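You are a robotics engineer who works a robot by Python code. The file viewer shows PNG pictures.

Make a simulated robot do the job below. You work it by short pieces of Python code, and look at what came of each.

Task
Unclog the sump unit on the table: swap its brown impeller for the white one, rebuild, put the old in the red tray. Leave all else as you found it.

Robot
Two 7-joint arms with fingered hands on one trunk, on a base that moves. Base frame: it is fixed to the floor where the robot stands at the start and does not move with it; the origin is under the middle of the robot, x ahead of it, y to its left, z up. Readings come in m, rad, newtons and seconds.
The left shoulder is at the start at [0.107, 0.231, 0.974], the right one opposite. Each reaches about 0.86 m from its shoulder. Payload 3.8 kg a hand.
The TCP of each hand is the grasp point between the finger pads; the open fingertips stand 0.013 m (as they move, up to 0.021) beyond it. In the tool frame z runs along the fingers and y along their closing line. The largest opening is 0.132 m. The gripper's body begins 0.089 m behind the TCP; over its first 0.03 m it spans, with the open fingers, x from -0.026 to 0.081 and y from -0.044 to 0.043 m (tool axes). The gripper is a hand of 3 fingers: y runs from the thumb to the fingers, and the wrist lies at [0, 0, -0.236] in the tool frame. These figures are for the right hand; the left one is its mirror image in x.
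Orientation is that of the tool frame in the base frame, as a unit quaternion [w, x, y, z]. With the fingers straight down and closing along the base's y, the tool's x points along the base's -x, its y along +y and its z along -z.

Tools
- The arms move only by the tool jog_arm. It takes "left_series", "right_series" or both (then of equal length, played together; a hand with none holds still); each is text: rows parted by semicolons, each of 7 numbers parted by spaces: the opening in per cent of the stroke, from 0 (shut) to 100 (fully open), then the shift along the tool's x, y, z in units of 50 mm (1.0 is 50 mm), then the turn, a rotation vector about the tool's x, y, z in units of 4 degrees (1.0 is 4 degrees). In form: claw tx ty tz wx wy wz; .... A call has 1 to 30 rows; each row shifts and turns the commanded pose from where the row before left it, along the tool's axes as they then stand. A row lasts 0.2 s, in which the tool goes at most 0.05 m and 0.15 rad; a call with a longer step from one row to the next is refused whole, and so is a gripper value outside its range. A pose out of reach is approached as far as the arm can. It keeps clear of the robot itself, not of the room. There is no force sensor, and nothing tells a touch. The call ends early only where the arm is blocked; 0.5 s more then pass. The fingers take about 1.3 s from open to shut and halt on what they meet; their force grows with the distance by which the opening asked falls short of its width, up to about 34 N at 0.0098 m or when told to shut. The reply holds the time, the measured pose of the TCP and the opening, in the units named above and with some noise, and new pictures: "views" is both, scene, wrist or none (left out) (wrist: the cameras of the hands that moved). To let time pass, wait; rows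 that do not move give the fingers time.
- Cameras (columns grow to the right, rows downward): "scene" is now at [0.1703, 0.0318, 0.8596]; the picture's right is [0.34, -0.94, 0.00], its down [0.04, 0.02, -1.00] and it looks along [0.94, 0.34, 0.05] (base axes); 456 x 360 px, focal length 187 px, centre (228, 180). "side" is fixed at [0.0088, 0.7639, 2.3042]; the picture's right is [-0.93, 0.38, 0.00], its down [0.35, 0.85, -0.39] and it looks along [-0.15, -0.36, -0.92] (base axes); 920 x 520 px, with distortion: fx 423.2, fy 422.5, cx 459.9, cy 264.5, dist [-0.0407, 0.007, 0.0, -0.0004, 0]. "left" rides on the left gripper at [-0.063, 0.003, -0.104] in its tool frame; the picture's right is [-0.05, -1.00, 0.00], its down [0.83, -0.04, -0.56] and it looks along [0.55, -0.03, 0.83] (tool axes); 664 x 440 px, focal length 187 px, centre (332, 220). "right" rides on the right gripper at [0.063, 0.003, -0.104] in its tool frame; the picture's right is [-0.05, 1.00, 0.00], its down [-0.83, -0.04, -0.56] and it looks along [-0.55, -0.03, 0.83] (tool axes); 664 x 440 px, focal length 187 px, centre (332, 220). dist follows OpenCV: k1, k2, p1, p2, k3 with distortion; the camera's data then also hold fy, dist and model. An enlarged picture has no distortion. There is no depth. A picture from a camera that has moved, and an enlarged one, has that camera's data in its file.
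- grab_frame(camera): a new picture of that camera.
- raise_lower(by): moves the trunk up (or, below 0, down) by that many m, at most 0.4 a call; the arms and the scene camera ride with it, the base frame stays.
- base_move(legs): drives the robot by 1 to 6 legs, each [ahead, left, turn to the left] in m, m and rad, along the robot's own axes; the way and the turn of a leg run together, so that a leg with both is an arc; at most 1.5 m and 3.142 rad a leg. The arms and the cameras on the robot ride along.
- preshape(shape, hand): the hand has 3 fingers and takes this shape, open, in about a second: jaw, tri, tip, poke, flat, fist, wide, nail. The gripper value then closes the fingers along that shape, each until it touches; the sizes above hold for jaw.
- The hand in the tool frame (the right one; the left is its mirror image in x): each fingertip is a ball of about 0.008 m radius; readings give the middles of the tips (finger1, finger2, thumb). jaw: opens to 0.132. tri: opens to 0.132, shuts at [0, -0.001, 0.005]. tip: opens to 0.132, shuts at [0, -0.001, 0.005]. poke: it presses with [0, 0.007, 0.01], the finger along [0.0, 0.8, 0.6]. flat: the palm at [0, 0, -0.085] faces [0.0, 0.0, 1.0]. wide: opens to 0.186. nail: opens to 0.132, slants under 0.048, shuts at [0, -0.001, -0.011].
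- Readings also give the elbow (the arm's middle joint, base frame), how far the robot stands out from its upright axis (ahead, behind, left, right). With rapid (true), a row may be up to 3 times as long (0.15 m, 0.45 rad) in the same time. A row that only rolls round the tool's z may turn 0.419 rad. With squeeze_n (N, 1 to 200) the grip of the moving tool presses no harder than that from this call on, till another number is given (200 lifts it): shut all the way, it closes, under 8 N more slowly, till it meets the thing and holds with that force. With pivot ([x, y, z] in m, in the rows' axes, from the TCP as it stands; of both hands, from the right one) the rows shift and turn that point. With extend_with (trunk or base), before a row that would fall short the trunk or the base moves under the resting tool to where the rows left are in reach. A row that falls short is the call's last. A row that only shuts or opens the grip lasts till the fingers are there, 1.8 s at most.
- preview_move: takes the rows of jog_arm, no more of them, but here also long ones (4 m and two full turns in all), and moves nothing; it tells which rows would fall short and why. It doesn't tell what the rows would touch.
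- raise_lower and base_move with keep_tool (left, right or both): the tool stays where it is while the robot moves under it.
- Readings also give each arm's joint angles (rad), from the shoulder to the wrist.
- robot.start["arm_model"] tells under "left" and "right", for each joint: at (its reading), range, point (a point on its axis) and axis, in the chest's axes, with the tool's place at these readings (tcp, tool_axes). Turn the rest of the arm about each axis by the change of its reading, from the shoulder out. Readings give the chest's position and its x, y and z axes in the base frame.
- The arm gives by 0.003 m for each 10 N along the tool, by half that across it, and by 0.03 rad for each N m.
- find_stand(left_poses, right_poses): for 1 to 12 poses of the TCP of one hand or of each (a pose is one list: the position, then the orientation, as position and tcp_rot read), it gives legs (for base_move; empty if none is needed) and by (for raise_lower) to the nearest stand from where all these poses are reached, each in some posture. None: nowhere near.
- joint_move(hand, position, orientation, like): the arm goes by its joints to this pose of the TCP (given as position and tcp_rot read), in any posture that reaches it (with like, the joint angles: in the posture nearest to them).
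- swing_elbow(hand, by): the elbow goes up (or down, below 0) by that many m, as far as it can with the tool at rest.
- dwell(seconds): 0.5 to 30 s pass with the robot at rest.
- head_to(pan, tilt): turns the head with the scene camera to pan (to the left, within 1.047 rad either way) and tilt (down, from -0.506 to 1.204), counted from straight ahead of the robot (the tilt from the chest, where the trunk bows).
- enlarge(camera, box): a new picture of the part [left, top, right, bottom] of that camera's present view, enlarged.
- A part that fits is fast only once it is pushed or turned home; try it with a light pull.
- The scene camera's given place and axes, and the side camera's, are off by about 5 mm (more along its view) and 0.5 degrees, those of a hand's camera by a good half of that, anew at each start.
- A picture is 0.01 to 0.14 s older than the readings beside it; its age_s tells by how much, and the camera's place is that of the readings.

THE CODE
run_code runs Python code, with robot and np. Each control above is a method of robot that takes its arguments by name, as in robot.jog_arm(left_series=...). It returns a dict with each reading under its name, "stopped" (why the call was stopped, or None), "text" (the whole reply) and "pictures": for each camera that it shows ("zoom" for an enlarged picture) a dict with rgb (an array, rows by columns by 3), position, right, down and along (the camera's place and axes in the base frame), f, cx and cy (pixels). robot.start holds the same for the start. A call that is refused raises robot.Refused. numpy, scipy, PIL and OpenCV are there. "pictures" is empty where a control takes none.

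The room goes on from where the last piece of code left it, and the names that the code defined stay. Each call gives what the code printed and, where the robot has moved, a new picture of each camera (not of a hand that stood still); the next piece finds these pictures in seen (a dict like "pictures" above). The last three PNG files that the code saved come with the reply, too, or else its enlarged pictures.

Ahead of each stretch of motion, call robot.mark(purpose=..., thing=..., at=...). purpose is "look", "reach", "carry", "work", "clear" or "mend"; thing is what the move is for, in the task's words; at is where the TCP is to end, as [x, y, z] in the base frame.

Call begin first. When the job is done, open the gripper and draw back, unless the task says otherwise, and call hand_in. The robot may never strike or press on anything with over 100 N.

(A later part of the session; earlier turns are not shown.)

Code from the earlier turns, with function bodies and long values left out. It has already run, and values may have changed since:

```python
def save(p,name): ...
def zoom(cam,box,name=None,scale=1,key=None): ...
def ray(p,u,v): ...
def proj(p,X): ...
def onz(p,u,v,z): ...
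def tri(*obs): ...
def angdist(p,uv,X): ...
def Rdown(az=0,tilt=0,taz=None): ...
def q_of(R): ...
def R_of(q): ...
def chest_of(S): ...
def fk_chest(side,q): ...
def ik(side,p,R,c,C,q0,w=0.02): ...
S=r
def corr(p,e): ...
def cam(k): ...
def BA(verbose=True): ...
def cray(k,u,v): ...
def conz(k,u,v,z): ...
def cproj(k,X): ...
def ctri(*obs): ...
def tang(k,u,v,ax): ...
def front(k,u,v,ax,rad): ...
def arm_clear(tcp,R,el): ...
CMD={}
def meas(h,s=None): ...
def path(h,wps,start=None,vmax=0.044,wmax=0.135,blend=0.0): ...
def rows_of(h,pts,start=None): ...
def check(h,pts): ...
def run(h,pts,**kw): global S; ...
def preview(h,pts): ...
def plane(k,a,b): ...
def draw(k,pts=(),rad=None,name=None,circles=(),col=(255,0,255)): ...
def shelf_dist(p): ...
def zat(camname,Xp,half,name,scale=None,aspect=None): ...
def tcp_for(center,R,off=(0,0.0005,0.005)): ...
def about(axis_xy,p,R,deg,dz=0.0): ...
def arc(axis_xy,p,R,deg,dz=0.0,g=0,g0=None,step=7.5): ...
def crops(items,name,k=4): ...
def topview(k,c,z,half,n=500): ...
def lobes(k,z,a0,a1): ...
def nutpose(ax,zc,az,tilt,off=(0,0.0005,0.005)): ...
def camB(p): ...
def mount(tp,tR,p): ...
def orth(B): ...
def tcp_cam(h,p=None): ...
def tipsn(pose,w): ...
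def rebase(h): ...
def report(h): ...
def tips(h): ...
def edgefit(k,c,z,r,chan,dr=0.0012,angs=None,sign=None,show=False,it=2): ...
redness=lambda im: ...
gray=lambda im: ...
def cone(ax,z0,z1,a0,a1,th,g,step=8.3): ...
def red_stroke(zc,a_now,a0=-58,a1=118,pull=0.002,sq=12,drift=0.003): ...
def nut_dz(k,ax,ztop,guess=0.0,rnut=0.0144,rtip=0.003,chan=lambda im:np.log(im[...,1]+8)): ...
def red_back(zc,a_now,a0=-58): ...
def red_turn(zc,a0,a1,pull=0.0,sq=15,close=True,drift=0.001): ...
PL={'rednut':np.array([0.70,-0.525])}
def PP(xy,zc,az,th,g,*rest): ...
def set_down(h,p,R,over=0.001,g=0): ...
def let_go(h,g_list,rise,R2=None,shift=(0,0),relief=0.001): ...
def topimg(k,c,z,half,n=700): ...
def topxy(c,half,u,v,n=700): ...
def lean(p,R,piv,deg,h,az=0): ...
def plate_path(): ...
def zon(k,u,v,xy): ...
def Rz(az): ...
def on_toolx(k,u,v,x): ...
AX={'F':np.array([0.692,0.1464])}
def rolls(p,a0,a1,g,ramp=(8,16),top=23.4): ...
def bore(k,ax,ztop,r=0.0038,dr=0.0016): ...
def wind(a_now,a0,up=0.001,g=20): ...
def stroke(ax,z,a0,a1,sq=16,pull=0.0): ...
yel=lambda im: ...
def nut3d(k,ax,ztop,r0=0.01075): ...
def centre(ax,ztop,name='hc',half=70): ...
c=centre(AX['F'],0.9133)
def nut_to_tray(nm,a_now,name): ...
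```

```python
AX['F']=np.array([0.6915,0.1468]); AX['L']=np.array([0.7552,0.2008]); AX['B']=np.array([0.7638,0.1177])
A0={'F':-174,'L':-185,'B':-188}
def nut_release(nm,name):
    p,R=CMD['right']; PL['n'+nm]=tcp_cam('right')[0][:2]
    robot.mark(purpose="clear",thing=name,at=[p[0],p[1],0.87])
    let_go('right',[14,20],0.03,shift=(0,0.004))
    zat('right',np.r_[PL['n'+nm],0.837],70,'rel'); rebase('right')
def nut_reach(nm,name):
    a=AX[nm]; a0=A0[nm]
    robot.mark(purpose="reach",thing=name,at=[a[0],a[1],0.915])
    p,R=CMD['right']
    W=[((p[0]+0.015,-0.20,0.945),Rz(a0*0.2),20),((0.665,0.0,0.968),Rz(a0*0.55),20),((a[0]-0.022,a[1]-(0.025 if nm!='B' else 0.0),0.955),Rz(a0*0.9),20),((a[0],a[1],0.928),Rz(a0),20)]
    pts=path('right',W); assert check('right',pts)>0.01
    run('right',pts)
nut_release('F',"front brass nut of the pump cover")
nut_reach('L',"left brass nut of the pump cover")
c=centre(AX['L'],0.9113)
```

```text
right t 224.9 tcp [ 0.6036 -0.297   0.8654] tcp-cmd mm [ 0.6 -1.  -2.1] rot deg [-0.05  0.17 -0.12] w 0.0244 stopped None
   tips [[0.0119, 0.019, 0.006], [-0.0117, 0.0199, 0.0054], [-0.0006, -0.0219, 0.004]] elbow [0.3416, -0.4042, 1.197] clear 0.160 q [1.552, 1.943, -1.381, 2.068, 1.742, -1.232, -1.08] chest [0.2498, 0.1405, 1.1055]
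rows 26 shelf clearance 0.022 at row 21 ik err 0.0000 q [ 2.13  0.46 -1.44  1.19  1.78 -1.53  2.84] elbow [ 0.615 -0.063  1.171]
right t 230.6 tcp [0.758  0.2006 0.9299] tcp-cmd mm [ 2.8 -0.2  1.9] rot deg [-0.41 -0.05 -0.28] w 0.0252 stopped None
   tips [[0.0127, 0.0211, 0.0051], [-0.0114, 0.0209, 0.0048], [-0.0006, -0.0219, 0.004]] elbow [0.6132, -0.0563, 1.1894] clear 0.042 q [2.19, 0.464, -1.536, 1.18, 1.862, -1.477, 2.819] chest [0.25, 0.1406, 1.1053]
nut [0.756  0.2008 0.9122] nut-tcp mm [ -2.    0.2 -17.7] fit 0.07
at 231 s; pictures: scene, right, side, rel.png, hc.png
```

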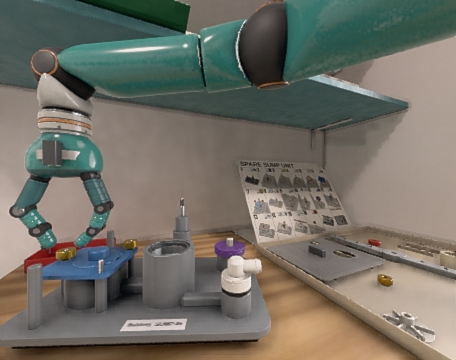

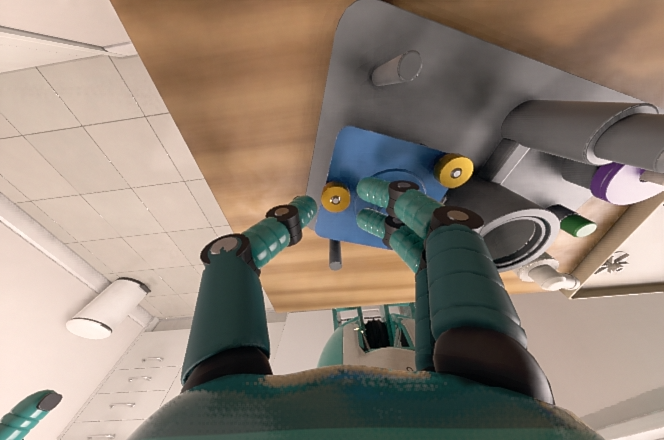

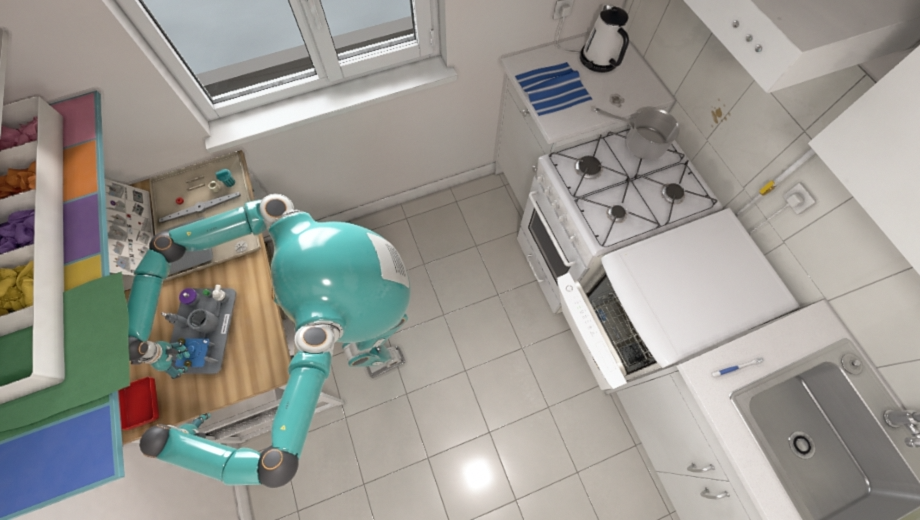

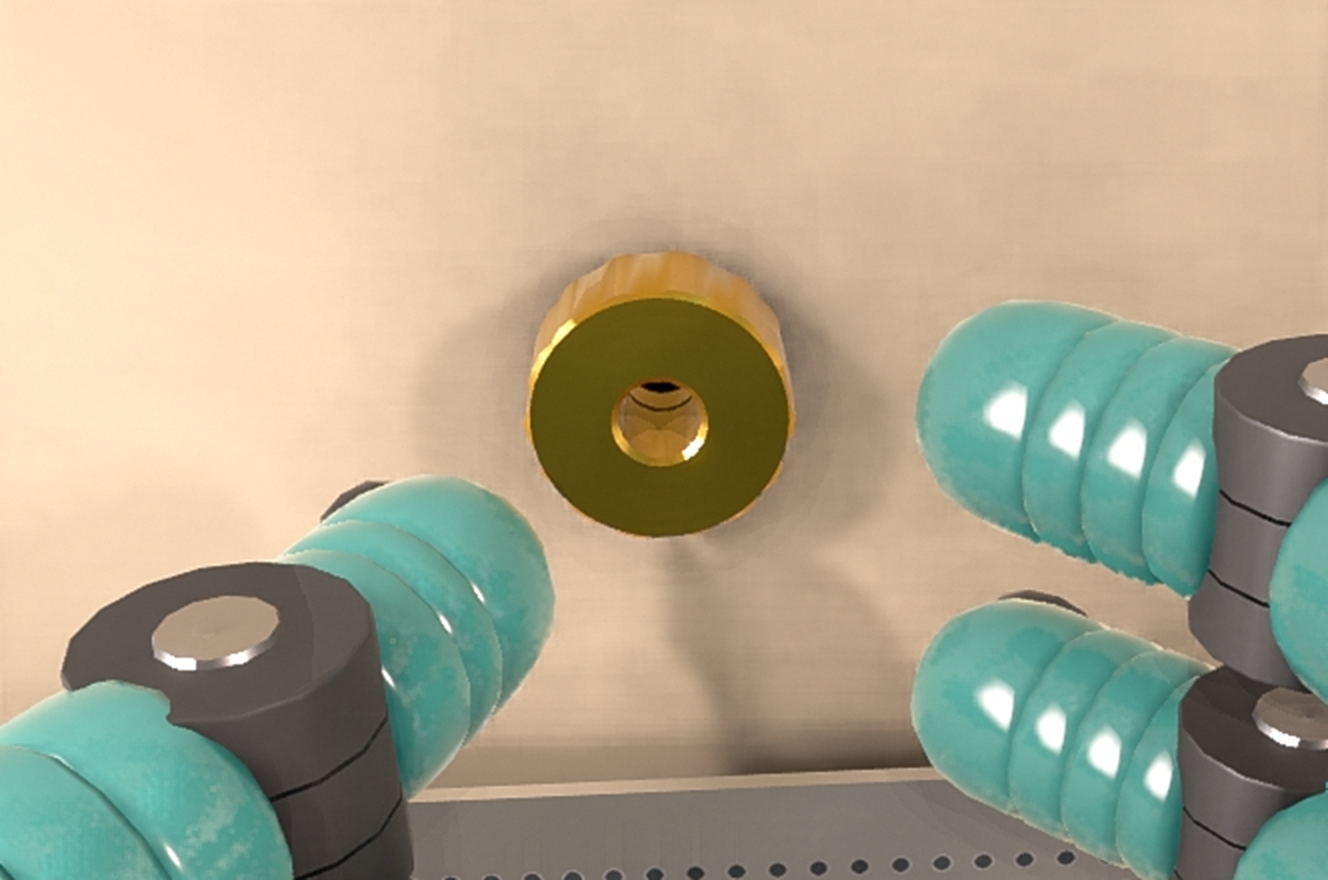

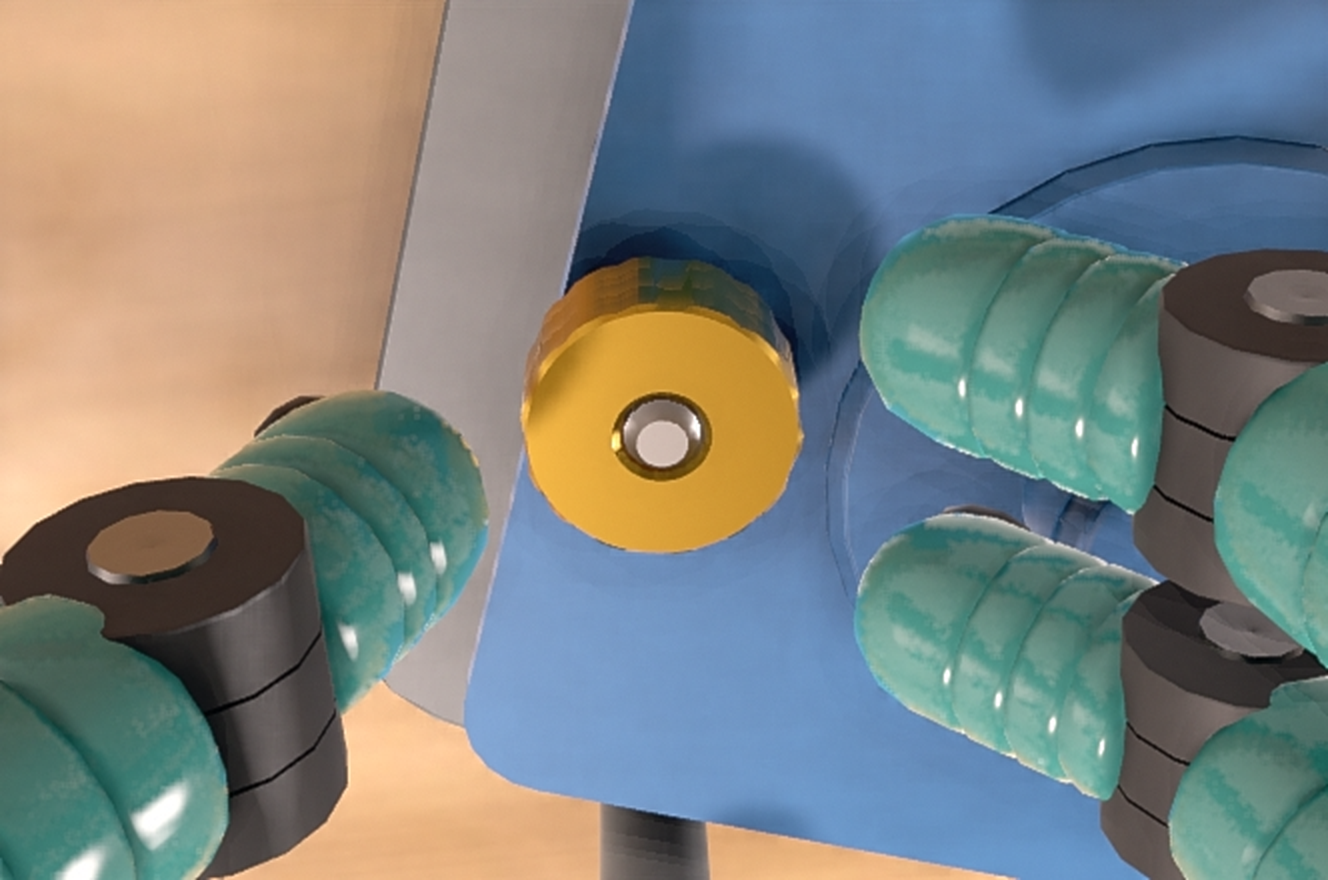

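```python
def centre(ax,ztop,name='hc',half=70):
    fr=robot.grab_frame(camera='right')['pictures']['right']; pose=tcp_cam('right',fr)
    zat('right',np.r_[ax[:2],ztop],half,name)
    c,r,e=nut3d(name,ax,ztop,r0=0.0108); CMD['right']=pose
    print('nut',np.round(c,4),'nut-tcp mm',np.round((c-pose[0])*1000,1),'fit %.2f'%(e*1000))
    assert np.linalg.norm(c[:2]-ax[:2])<0.007 and abs(c[2]-ztop)<0.004
    return c
def stroke(c,dz,a0,a1,sq=16,pull=0.0):
    p=np.array(c)+[0,0,dz]; h=CMD['right'][0][2]-p[2]
    pts=([(p+[0,0,0.005],Rz(a0),19)] if h>0.008 else [])+[(p+[0,0,0.0005],Rz(a0),16),(p,Rz(a0),0)]+rolls(p,a0,a1,0)
    if pull: pts+=[(p+[0,0,pull],Rz(a1),0)]
    ok=run('right',pts,squeeze_n=sq); assert ok; return ok
def wind(a_now,a0,up=0.003,g=19):
    p,R=CMD['right']
    ok=run('right',[(p,Rz(a_now),g)]+[(p+[0,0,up],Rz(a_now+np.sign(a0-a_now)*8),g)]+rolls(p+[0,0,up],a_now+np.sign(a0-a_now)*8,a0,g,ramp=(18,))); assert ok
robot.mark(purpose="work",thing="left brass nut of the pump cover",at=[0.755,0.201,0.915])
a0=A0['L']; a1=a0+326
stroke(c-[0,0,0.0005],0.0036,a0,a1)
zat('right',np.r_[AX['L'],0.912],70,'h1')
wind(a1,a0); c=centre(AX['L'],0.912)
stroke(c,0.003,a0,a1)
zat('right',np.r_[AX['L'],0.912],70,'h2')
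```

```text
right t 235.2 tcp [0.7571 0.2015 0.9162] tcp-cmd mm [1.1 0.6 0.9] rot deg [ 0.84 -0.22  0.43] w 0.0182 stopped None
   tips [[0.0123, 0.0124, 0.0041], [-0.012, 0.0124, 0.0043], [0.0007, -0.0152, 0.0034]] elbow [0.6194, -0.0672, 1.1417] clear 0.061 q [2.028, 0.45, -1.299, 1.204, 1.642, -1.588, -2.845] chest [0.2511, 0.1397, 1.1048]
right t 239.7 tcp [0.7562 0.1993 0.9184] tcp-cmd mm [ 0.2 -1.5  0.1] rot deg [ 0.35 -0.07 -0.26] w 0.0261 stopped None
   tips [[0.0119, 0.0209, 0.0051], [-0.0117, 0.0196, 0.0054], [0.0002, -0.0208, 0.0038]] elbow [0.6149, -0.0631, 1.1776] clear 0.053 q [2.161, 0.473, -1.529, 1.208, 1.84, -1.449, 2.831] chest [0.2511, 0.1394, 1.1053]
nut [0.755  0.2002 0.9124] nut-tcp mm [-1.1  0.9 -6. ] fit 0.06
right t 244.1 tcp [0.7531 0.2021 0.914 ] tcp-cmd mm [-1.9  1.9 -1.4] rot deg [0.08 0.01 0.7 ] w 0.0116 stopped None
   tips [[0.0115, 0.0109, 0.0054], [-0.0115, 0.0059, 0.0044], [-0.0004, -0.0159, 0.0027]] elbow [0.6209, -0.0679, 1.1402] clear 0.063 q [2.037, 0.449, -1.302, 1.211, 1.644, -1.595, -2.84] chest [0.2521, 0.1393, 1.1035]
at 244 s; pictures: scene, right, side, h1.png, hc.png, h2.png
```

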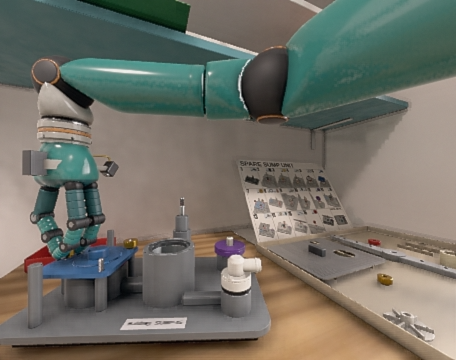

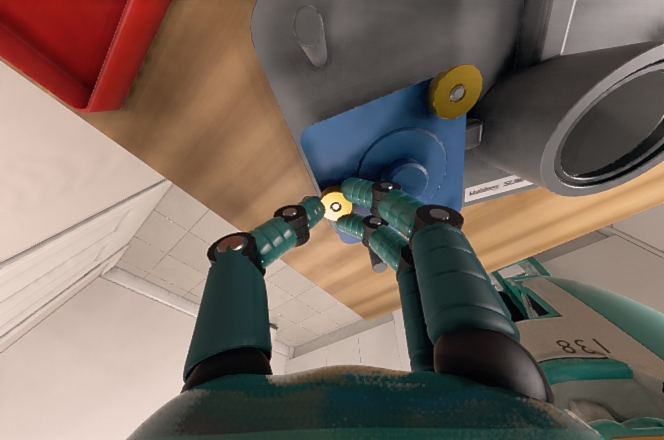

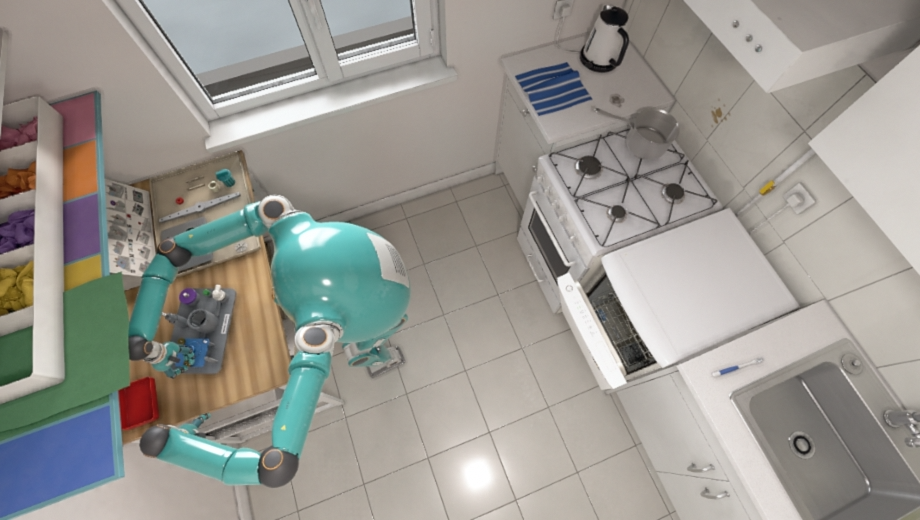

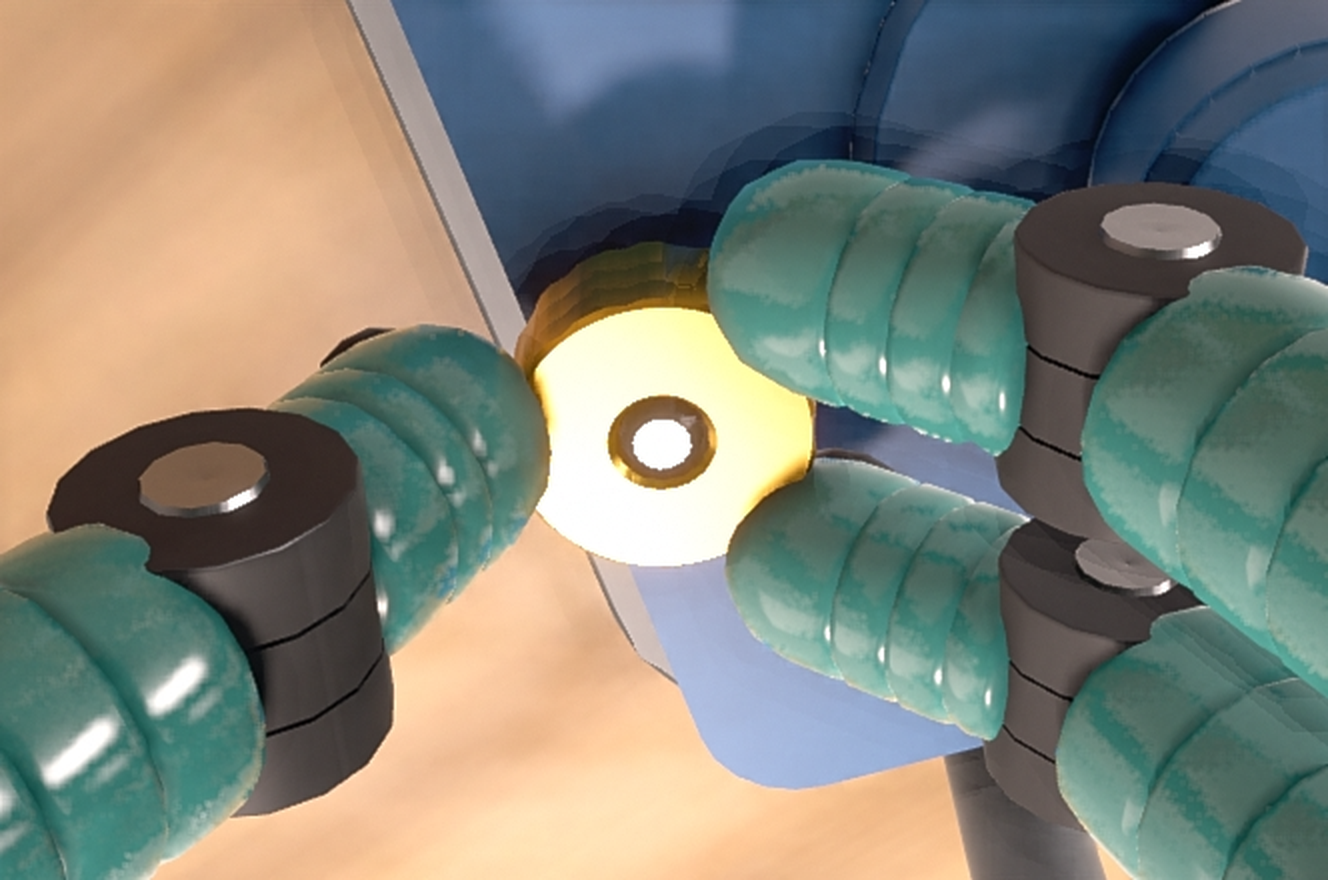

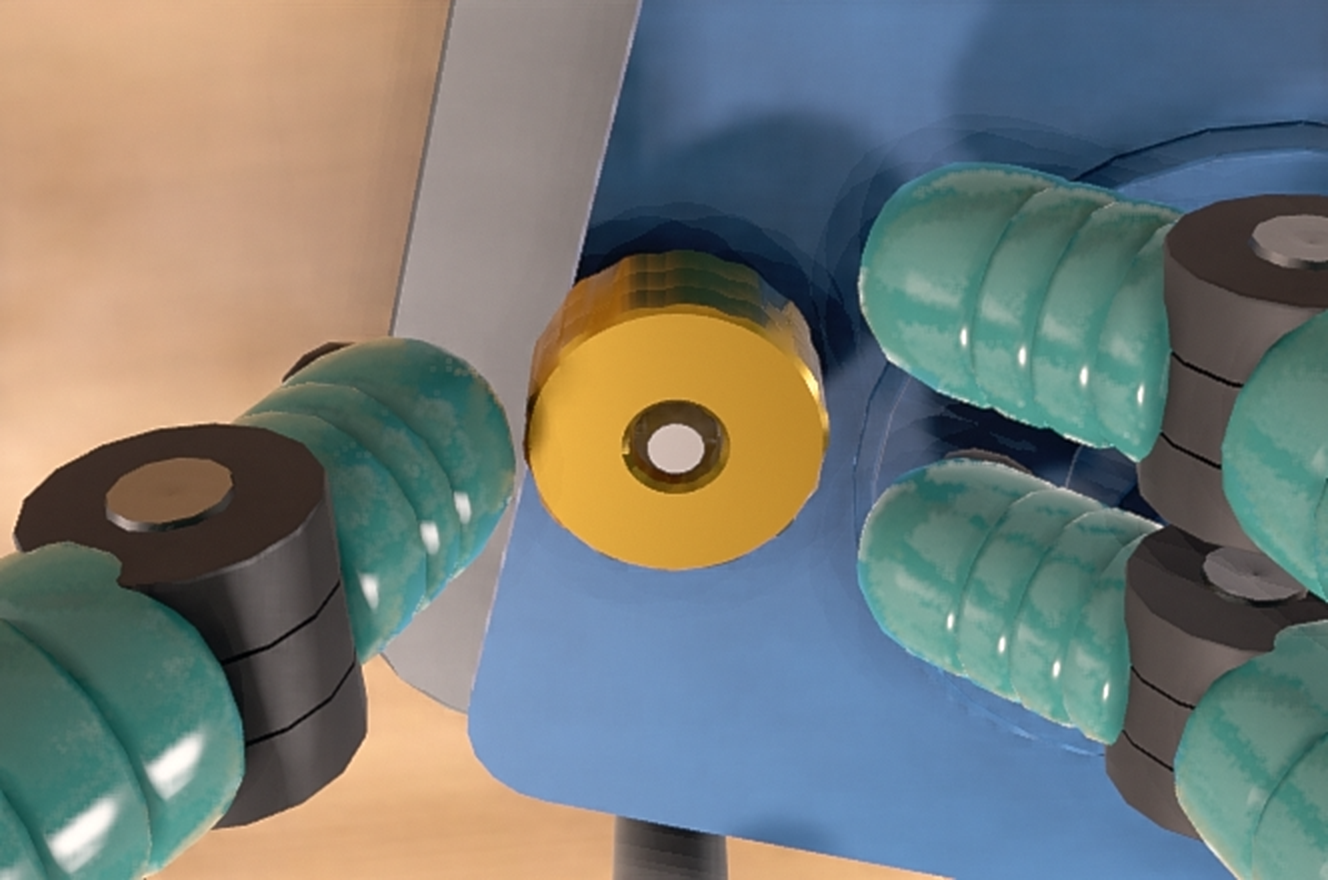

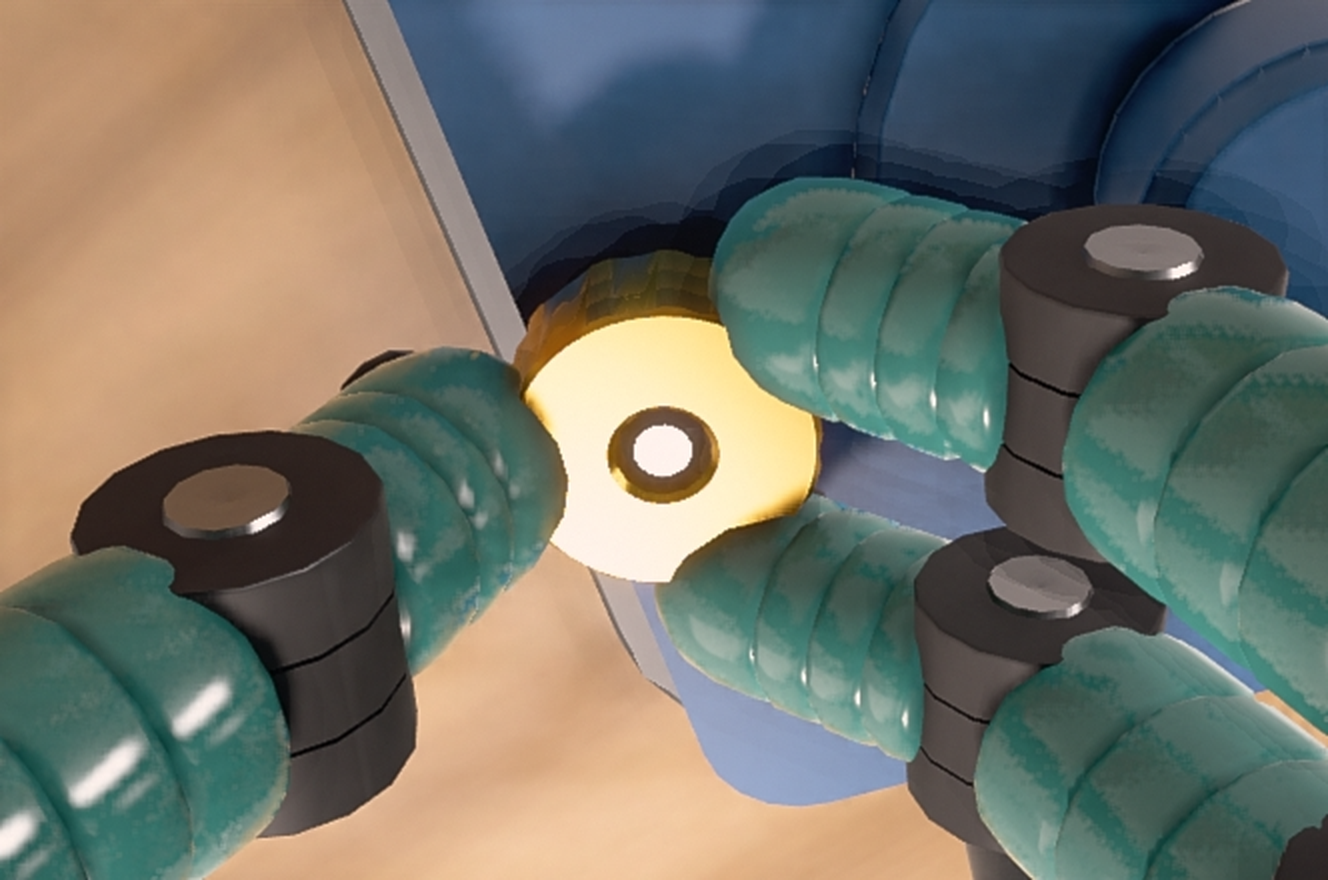

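```python
wind(a1,a0); c=centre(AX['L'],0.9128)
stroke(c,0.0022,a0,a1,sq=11)
wind(a1,a0); c=centre(AX['L'],0.9135)
stroke(c,0.0015,a0,a1,sq=11,pull=0.003)
zat('right',np.r_[AX['L'],0.914],70,'h2')
zat('scene',np.r_[AX['L'],0.914],45,'s1')
```

```text
right t 248.8 tcp [0.754  0.2007 0.9168] tcp-cmd mm [-1.   0.5 -1.6] rot deg [ 0.14 -0.01  0.49] w 0.0255 stopped None
   tips [[0.0119, 0.0205, 0.0049], [-0.0118, 0.0219, 0.0071], [0.0, -0.0228, 0.0033]] elbow [0.6133, -0.0615, 1.1797] clear 0.054 q [2.164, 0.468, -1.525, 1.206, 1.841, -1.459, 2.826] chest [0.2515, 0.1392, 1.1049]
nut [0.7553 0.2004 0.9117] nut-tcp mm [ 1.3 -0.3 -5.1] fit 0.06
right t 253.3 tcp [0.7556 0.1997 0.9158] tcp-cmd mm [ 0.3 -0.7  1.9] rot deg [-0.22  0.11 -0.09] w 0.0146 stopped None
   tips [[0.0117, 0.01, 0.0052], [-0.0116, 0.0123, 0.0054], [0.0005, -0.0174, 0.0035]] elbow [0.617, -0.066, 1.1416] clear 0.061 q [2.033, 0.442, -1.306, 1.196, 1.642, -1.602, -2.838] chest [0.2516, 0.14, 1.1061]
right t 257.7 tcp [0.7561 0.2006 0.9179] tcp-cmd mm [0.8 0.2 1. ] rot deg [ 0.09  0.18 -0.06] w 0.0257 stopped None
   tips [[0.0117, 0.0201, 0.0046], [-0.0118, 0.0204, 0.0056], [0.0003, -0.0211, 0.0044]] elbow [0.6123, -0.0618, 1.175] clear 0.054 q [2.159, 0.463, -1.525, 1.19, 1.841, -1.461, 2.822] chest [0.2516, 0.1399, 1.1065]
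nut [0.7552 0.2007 0.9142] nut-tcp mm [-0.9  0.2 -3.7] fit 0.04
right t 262.5 tcp [0.7548 0.2002 0.9208] tcp-cmd mm [-0.4 -0.6  2. ] rot deg [-0.49  0.14 -0.07] w 0.0122 stopped None
   tips [[0.0116, 0.011, 0.0043], [-0.0122, 0.0085, 0.0051], [-0.0003, -0.0189, 0.0046]] elbow [0.6194, -0.0635, 1.1445] clear 0.056 q [2.047, 0.443, -1.309, 1.196, 1.655, -1.607, -2.836] chest [0.2508, 0.1411, 1.1036]
at 263 s; pictures: scene, right, side, hc.png, h2.png, s1.png
```

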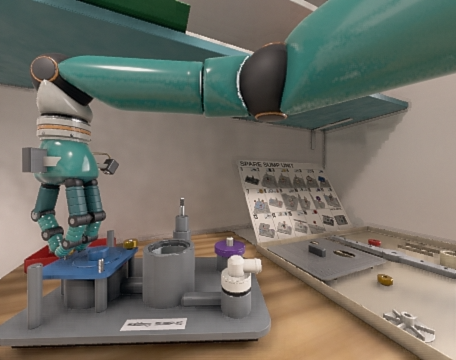

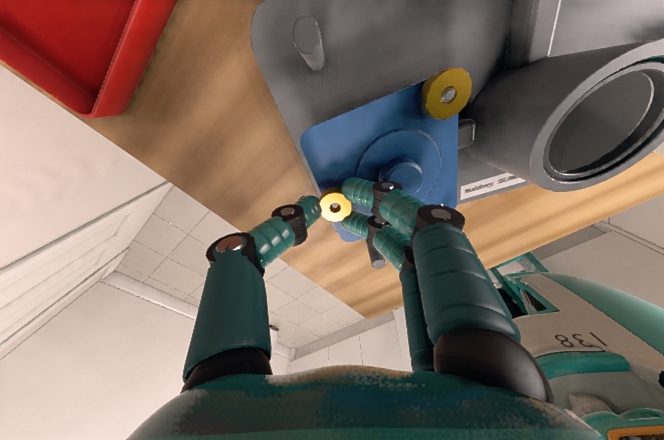

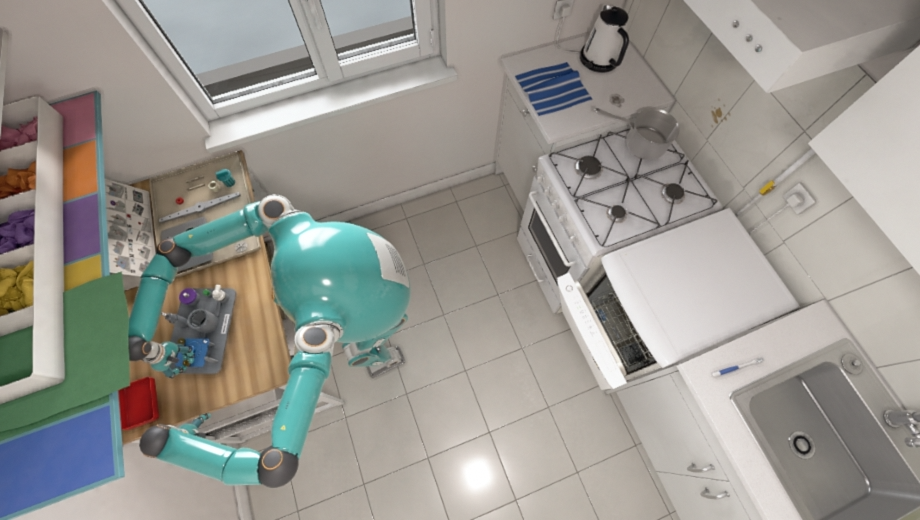

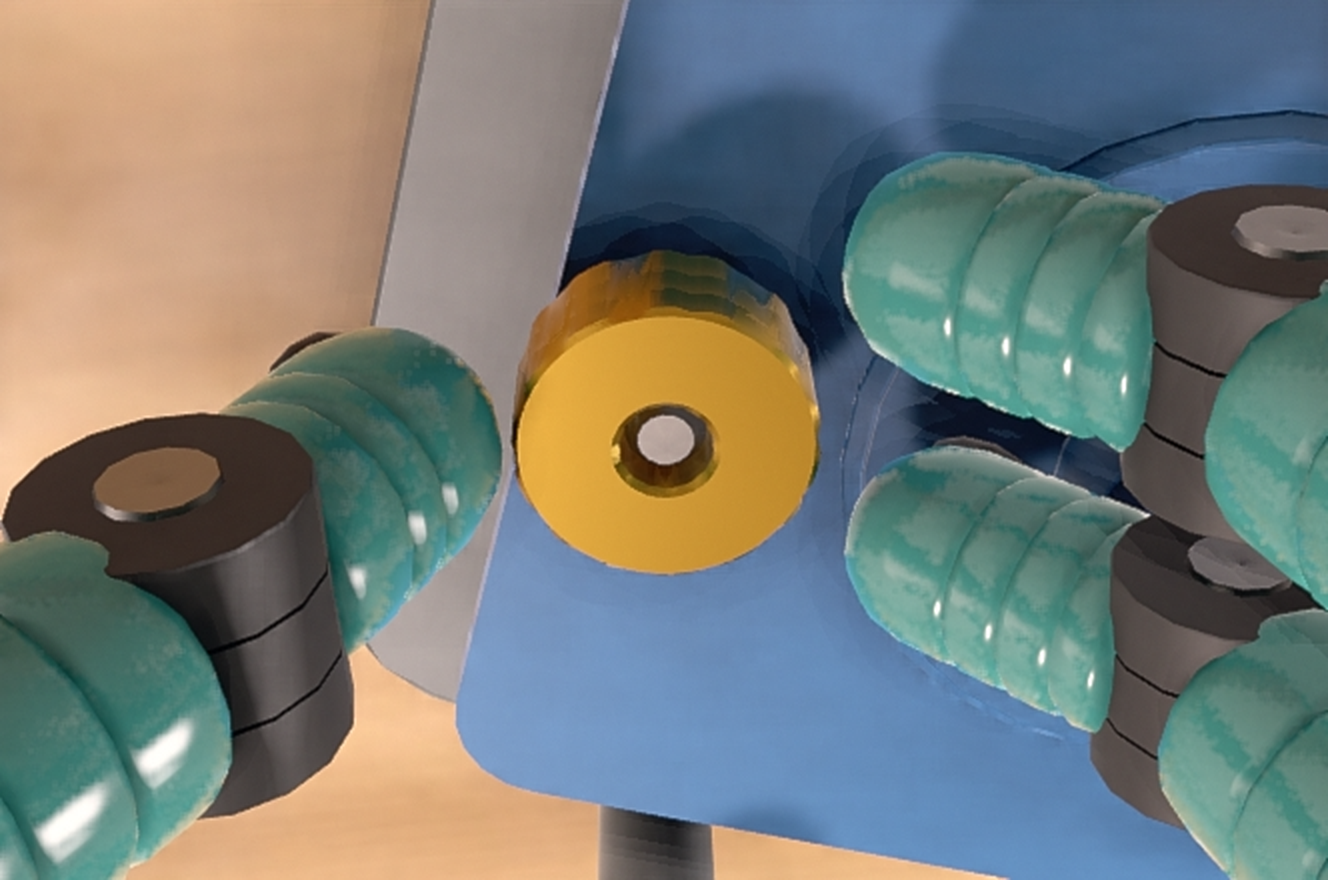

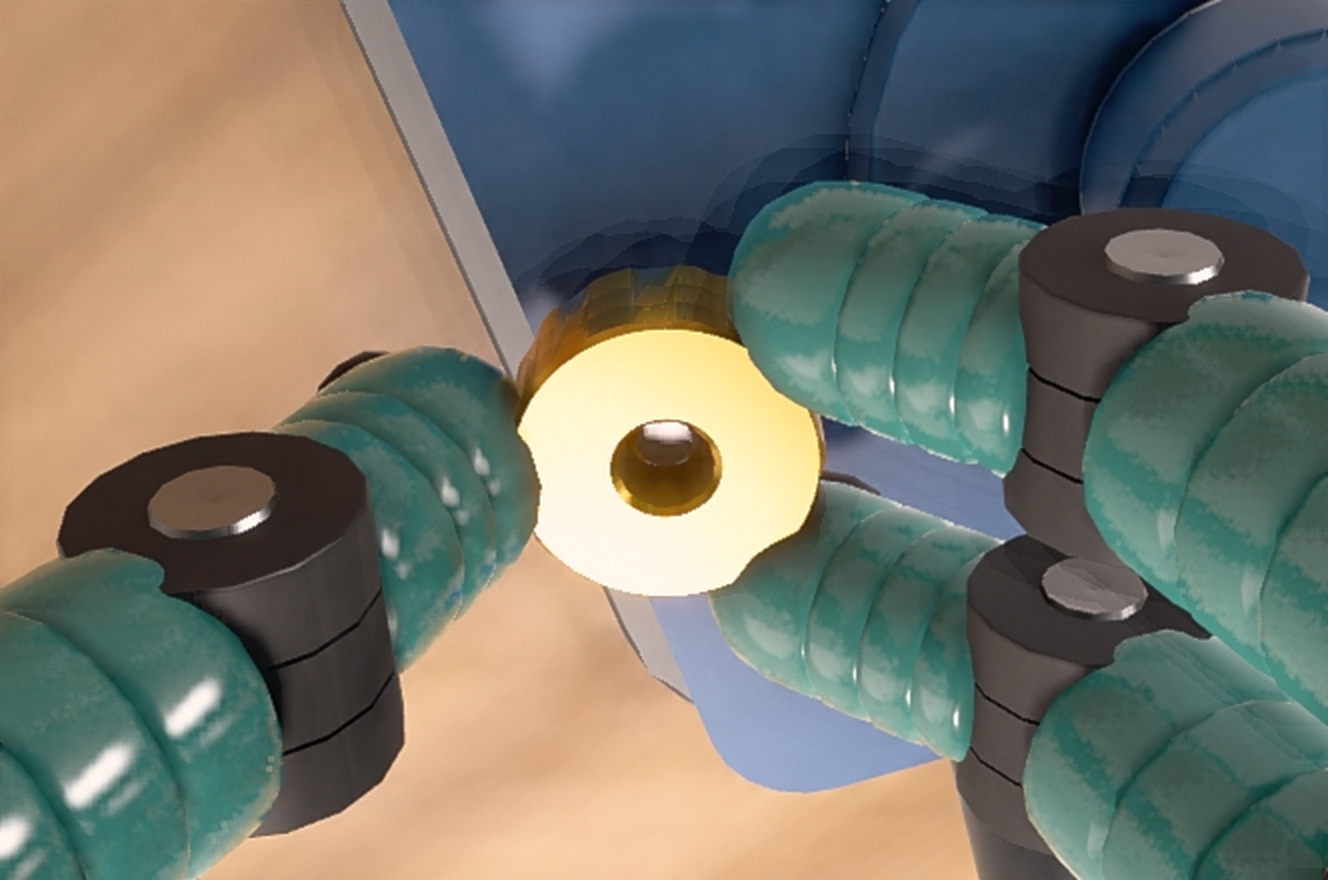

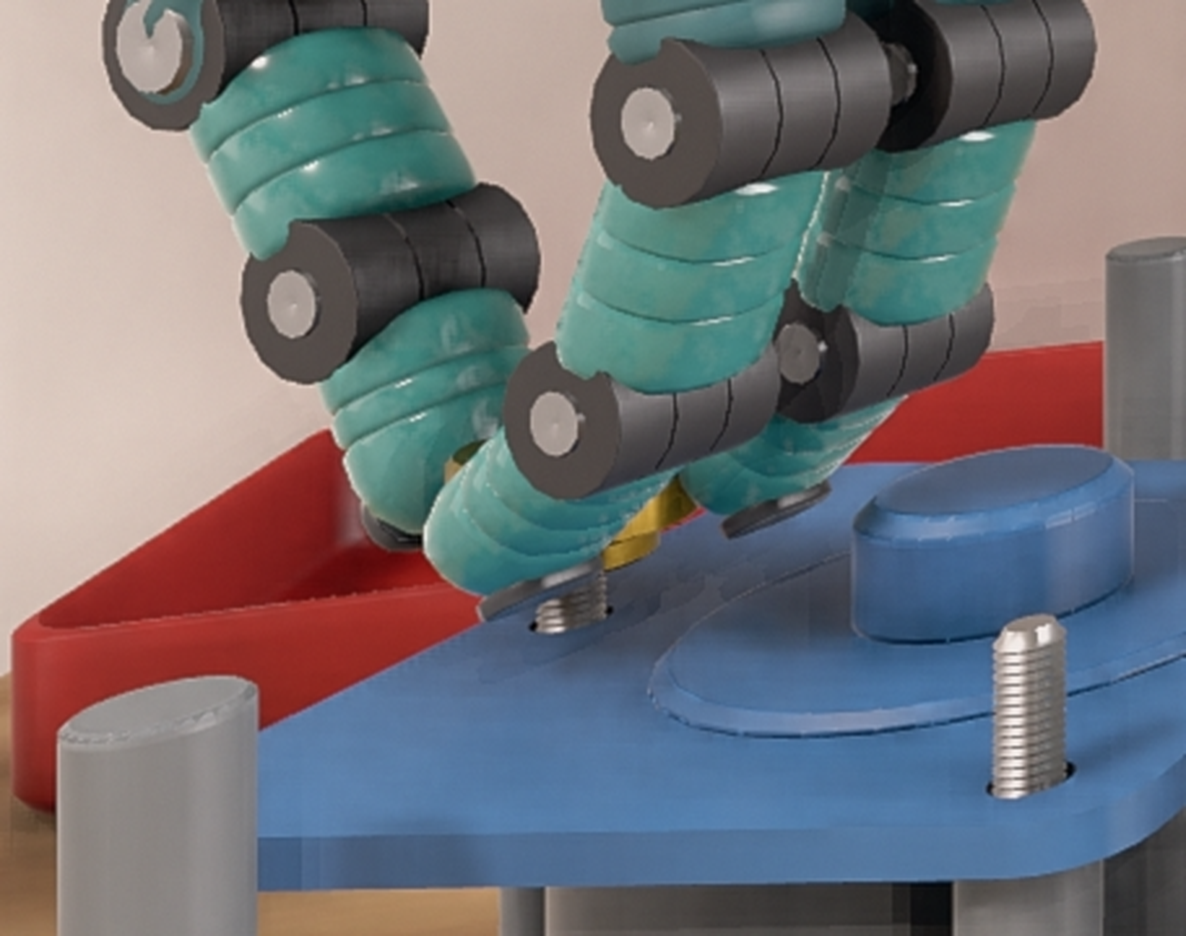

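```python
nut_to_tray('L',a1,"left brass nut of the pump cover")
zat('right',CMD['right'][0]-[0,0,0.003],70,'h1')
assert S['right_width']>0.008
set_down('right',np.r_[PL['nL'],0.8388],Rz(0),over=0.001)
zat('scene',CMD['right'][0]-[0,0,0.01],36,'s1')
```

```text
rows 26 shelf clearance 0.018 at row 5 ik err 0.0001 q [ 1.58  2.08 -1.5   2.22  1.7  -1.14 -1.08] elbow [ 0.301 -0.402  1.209]
right t 268.2 tcp [ 0.5553 -0.3014  0.8533] tcp-cmd mm [ 0.3 -1.4  1.3] rot deg [-0.28  0.07  0.06] w 0.0135 stopped None
   tips [[0.0115, 0.0124, 0.0049], [-0.0122, 0.0085, 0.0051], [-0.0003, -0.0189, 0.0046]] elbow [0.3038, -0.4042, 1.211] clear 0.203 q [1.541, 2.082, -1.456, 2.22, 1.707, -1.14, -1.08] chest [0.2515, 0.1407, 1.1025]
right t 269.3 tcp [ 0.5548 -0.2983  0.8384] tcp-cmd mm [-0.2  1.7  0.6] rot deg [-0.27 -0.09  0.11] w 0.0138 stopped None
   tips [[0.012, 0.0107, 0.0046], [-0.0122, 0.0085, 0.0051], [-0.0003, -0.0189, 0.0046]] elbow [0.3046, -0.4048, 1.2045] clear 0.214 q [1.515, 2.063, -1.473, 2.225, 1.67, -1.098, -1.058] chest [0.2515, 0.141, 1.1026]
at 269 s; pictures: scene, right, side, h1.png, s1.png
```

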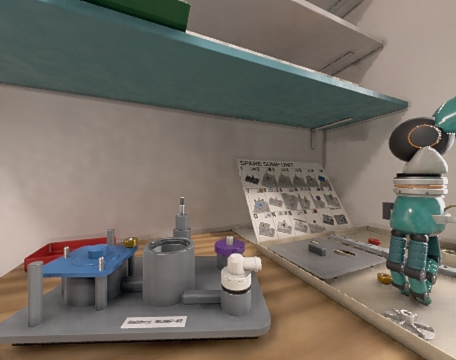

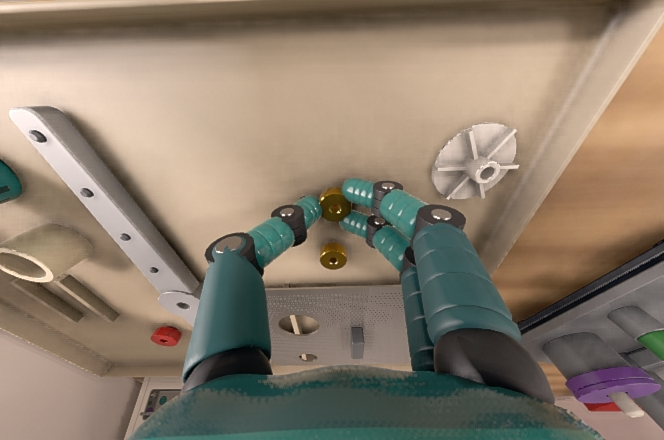

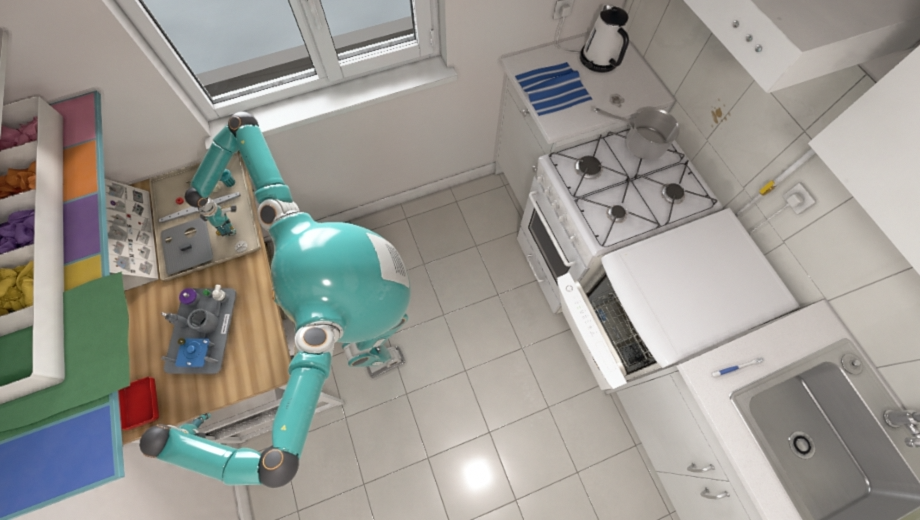

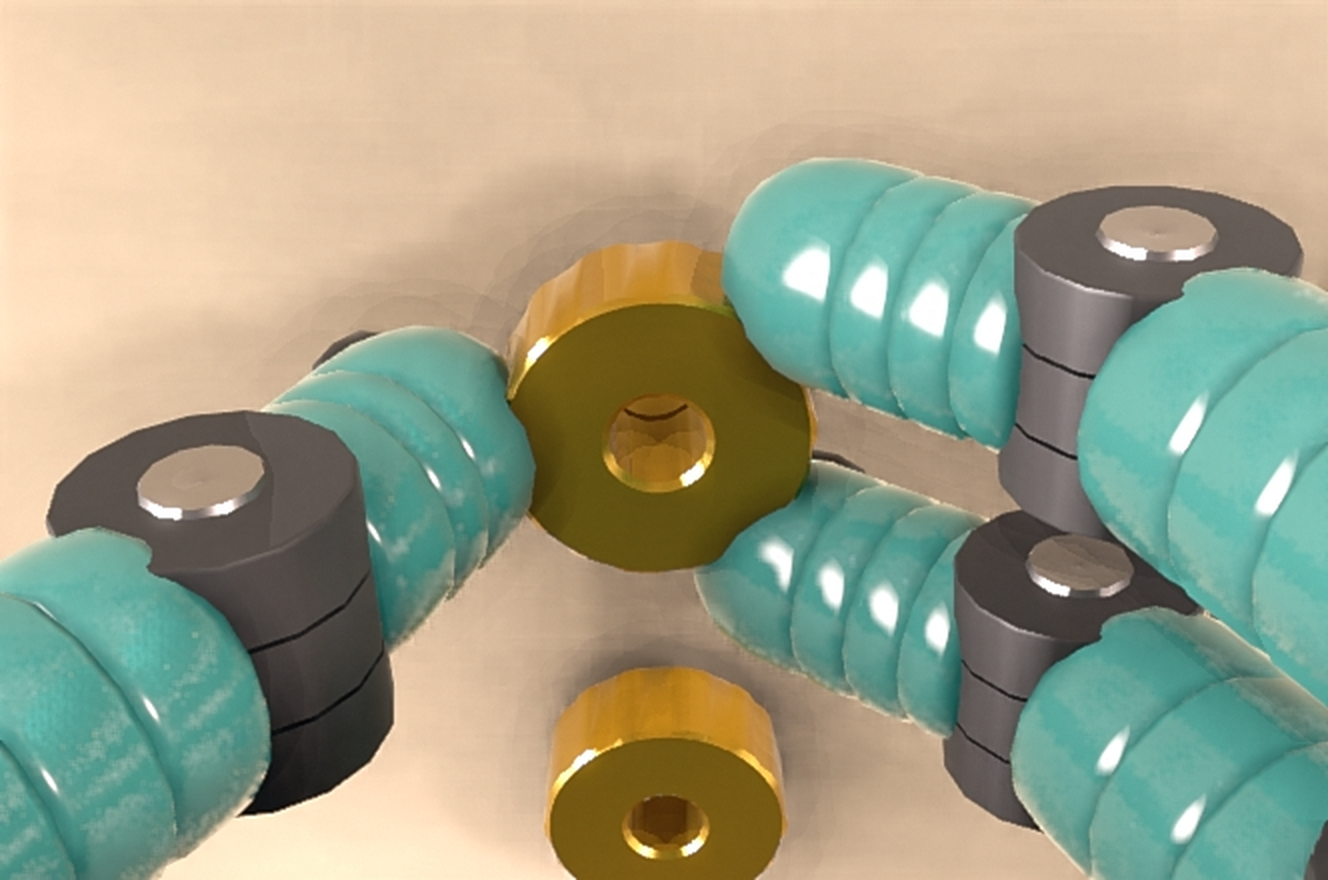

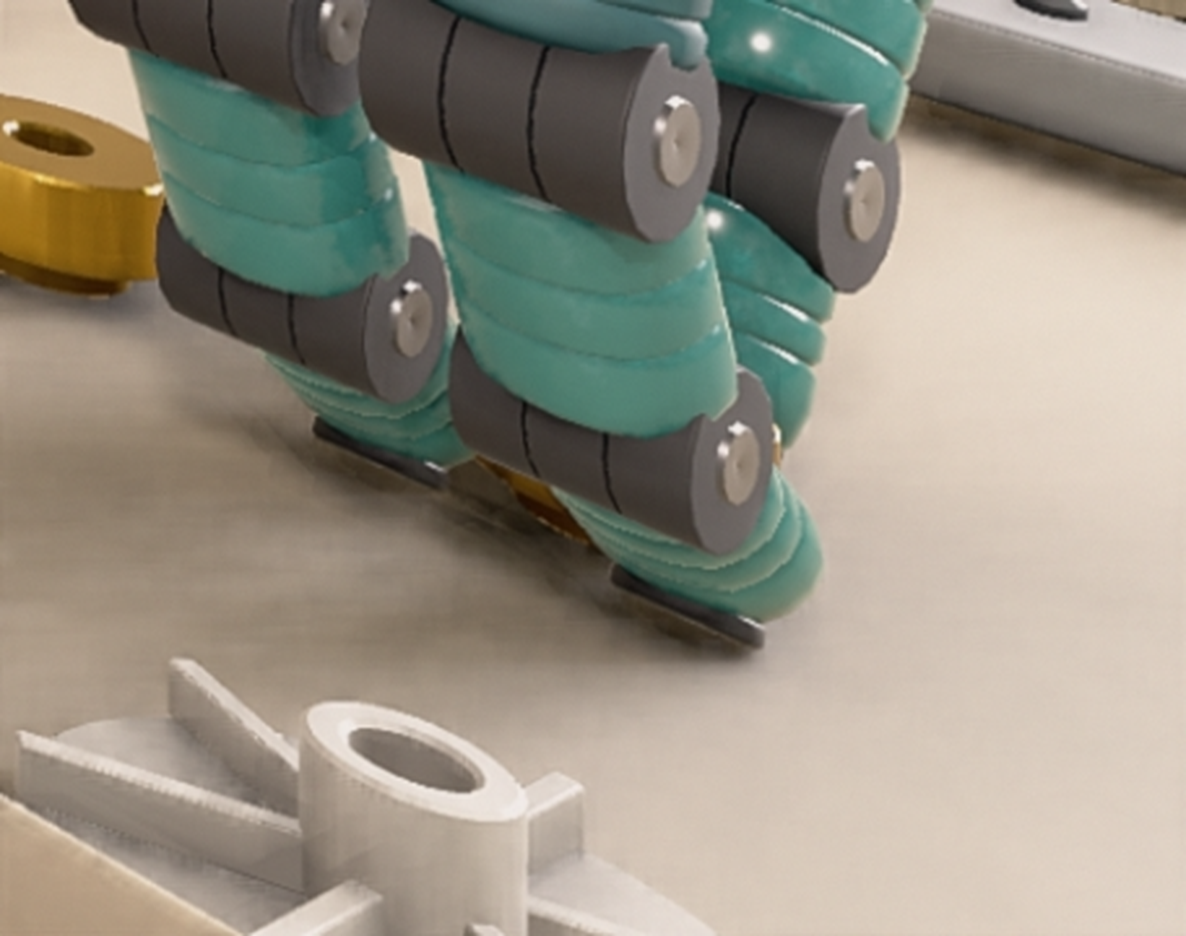

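```python
zoom('right',[400,100,560,206],'wi2',2)
nut_release('L',"left brass nut of the pump cover")
nut_reach('B',"back brass nut of the pump cover")
c=centre(AX['B'],0.9113)
```

```text
right t 271.0 tcp [ 0.5545 -0.2953  0.8687] tcp-cmd mm [-0.5  0.7  0.9] rot deg [-0.28 -0.11  0.06] w 0.0256 stopped None
   tips [[0.0124, 0.0222, 0.0063], [-0.0119, 0.0203, 0.0057], [-0.0004, -0.023, 0.0039]] elbow [0.2982, -0.3971, 1.2108] clear 0.194 q [1.55, 2.1, -1.41, 2.239, 1.733, -1.18, -1.07] chest [0.2515, 0.1408, 1.1025]
rows 26 shelf clearance 0.021 at row 21 ik err 0.0000 q [ 2.07  0.7  -1.39  1.4   1.74 -1.55  2.86] elbow [ 0.614 -0.141  1.166]
right t 276.7 tcp [0.7644 0.1173 0.9298] tcp-cmd mm [ 0.6 -0.4  1.8] rot deg [ 0.41 -0.35 -0.26] w 0.0256 stopped None
   tips [[0.0124, 0.0222, 0.0063], [-0.0119, 0.0203, 0.0057], [-0.0004, -0.023, 0.0039]] elbow [0.6103, -0.1415, 1.1772] clear 0.044 q [2.103, 0.707, -1.466, 1.401, 1.789, -1.491, 2.852] chest [0.2508, 0.1394, 1.105]
nut [0.766  0.1167 0.9149] nut-tcp mm [  1.5  -0.6 -14.9] fit 0.07
at 277 s; pictures: scene, right, side, wi2.png, rel.png, hc.png
```

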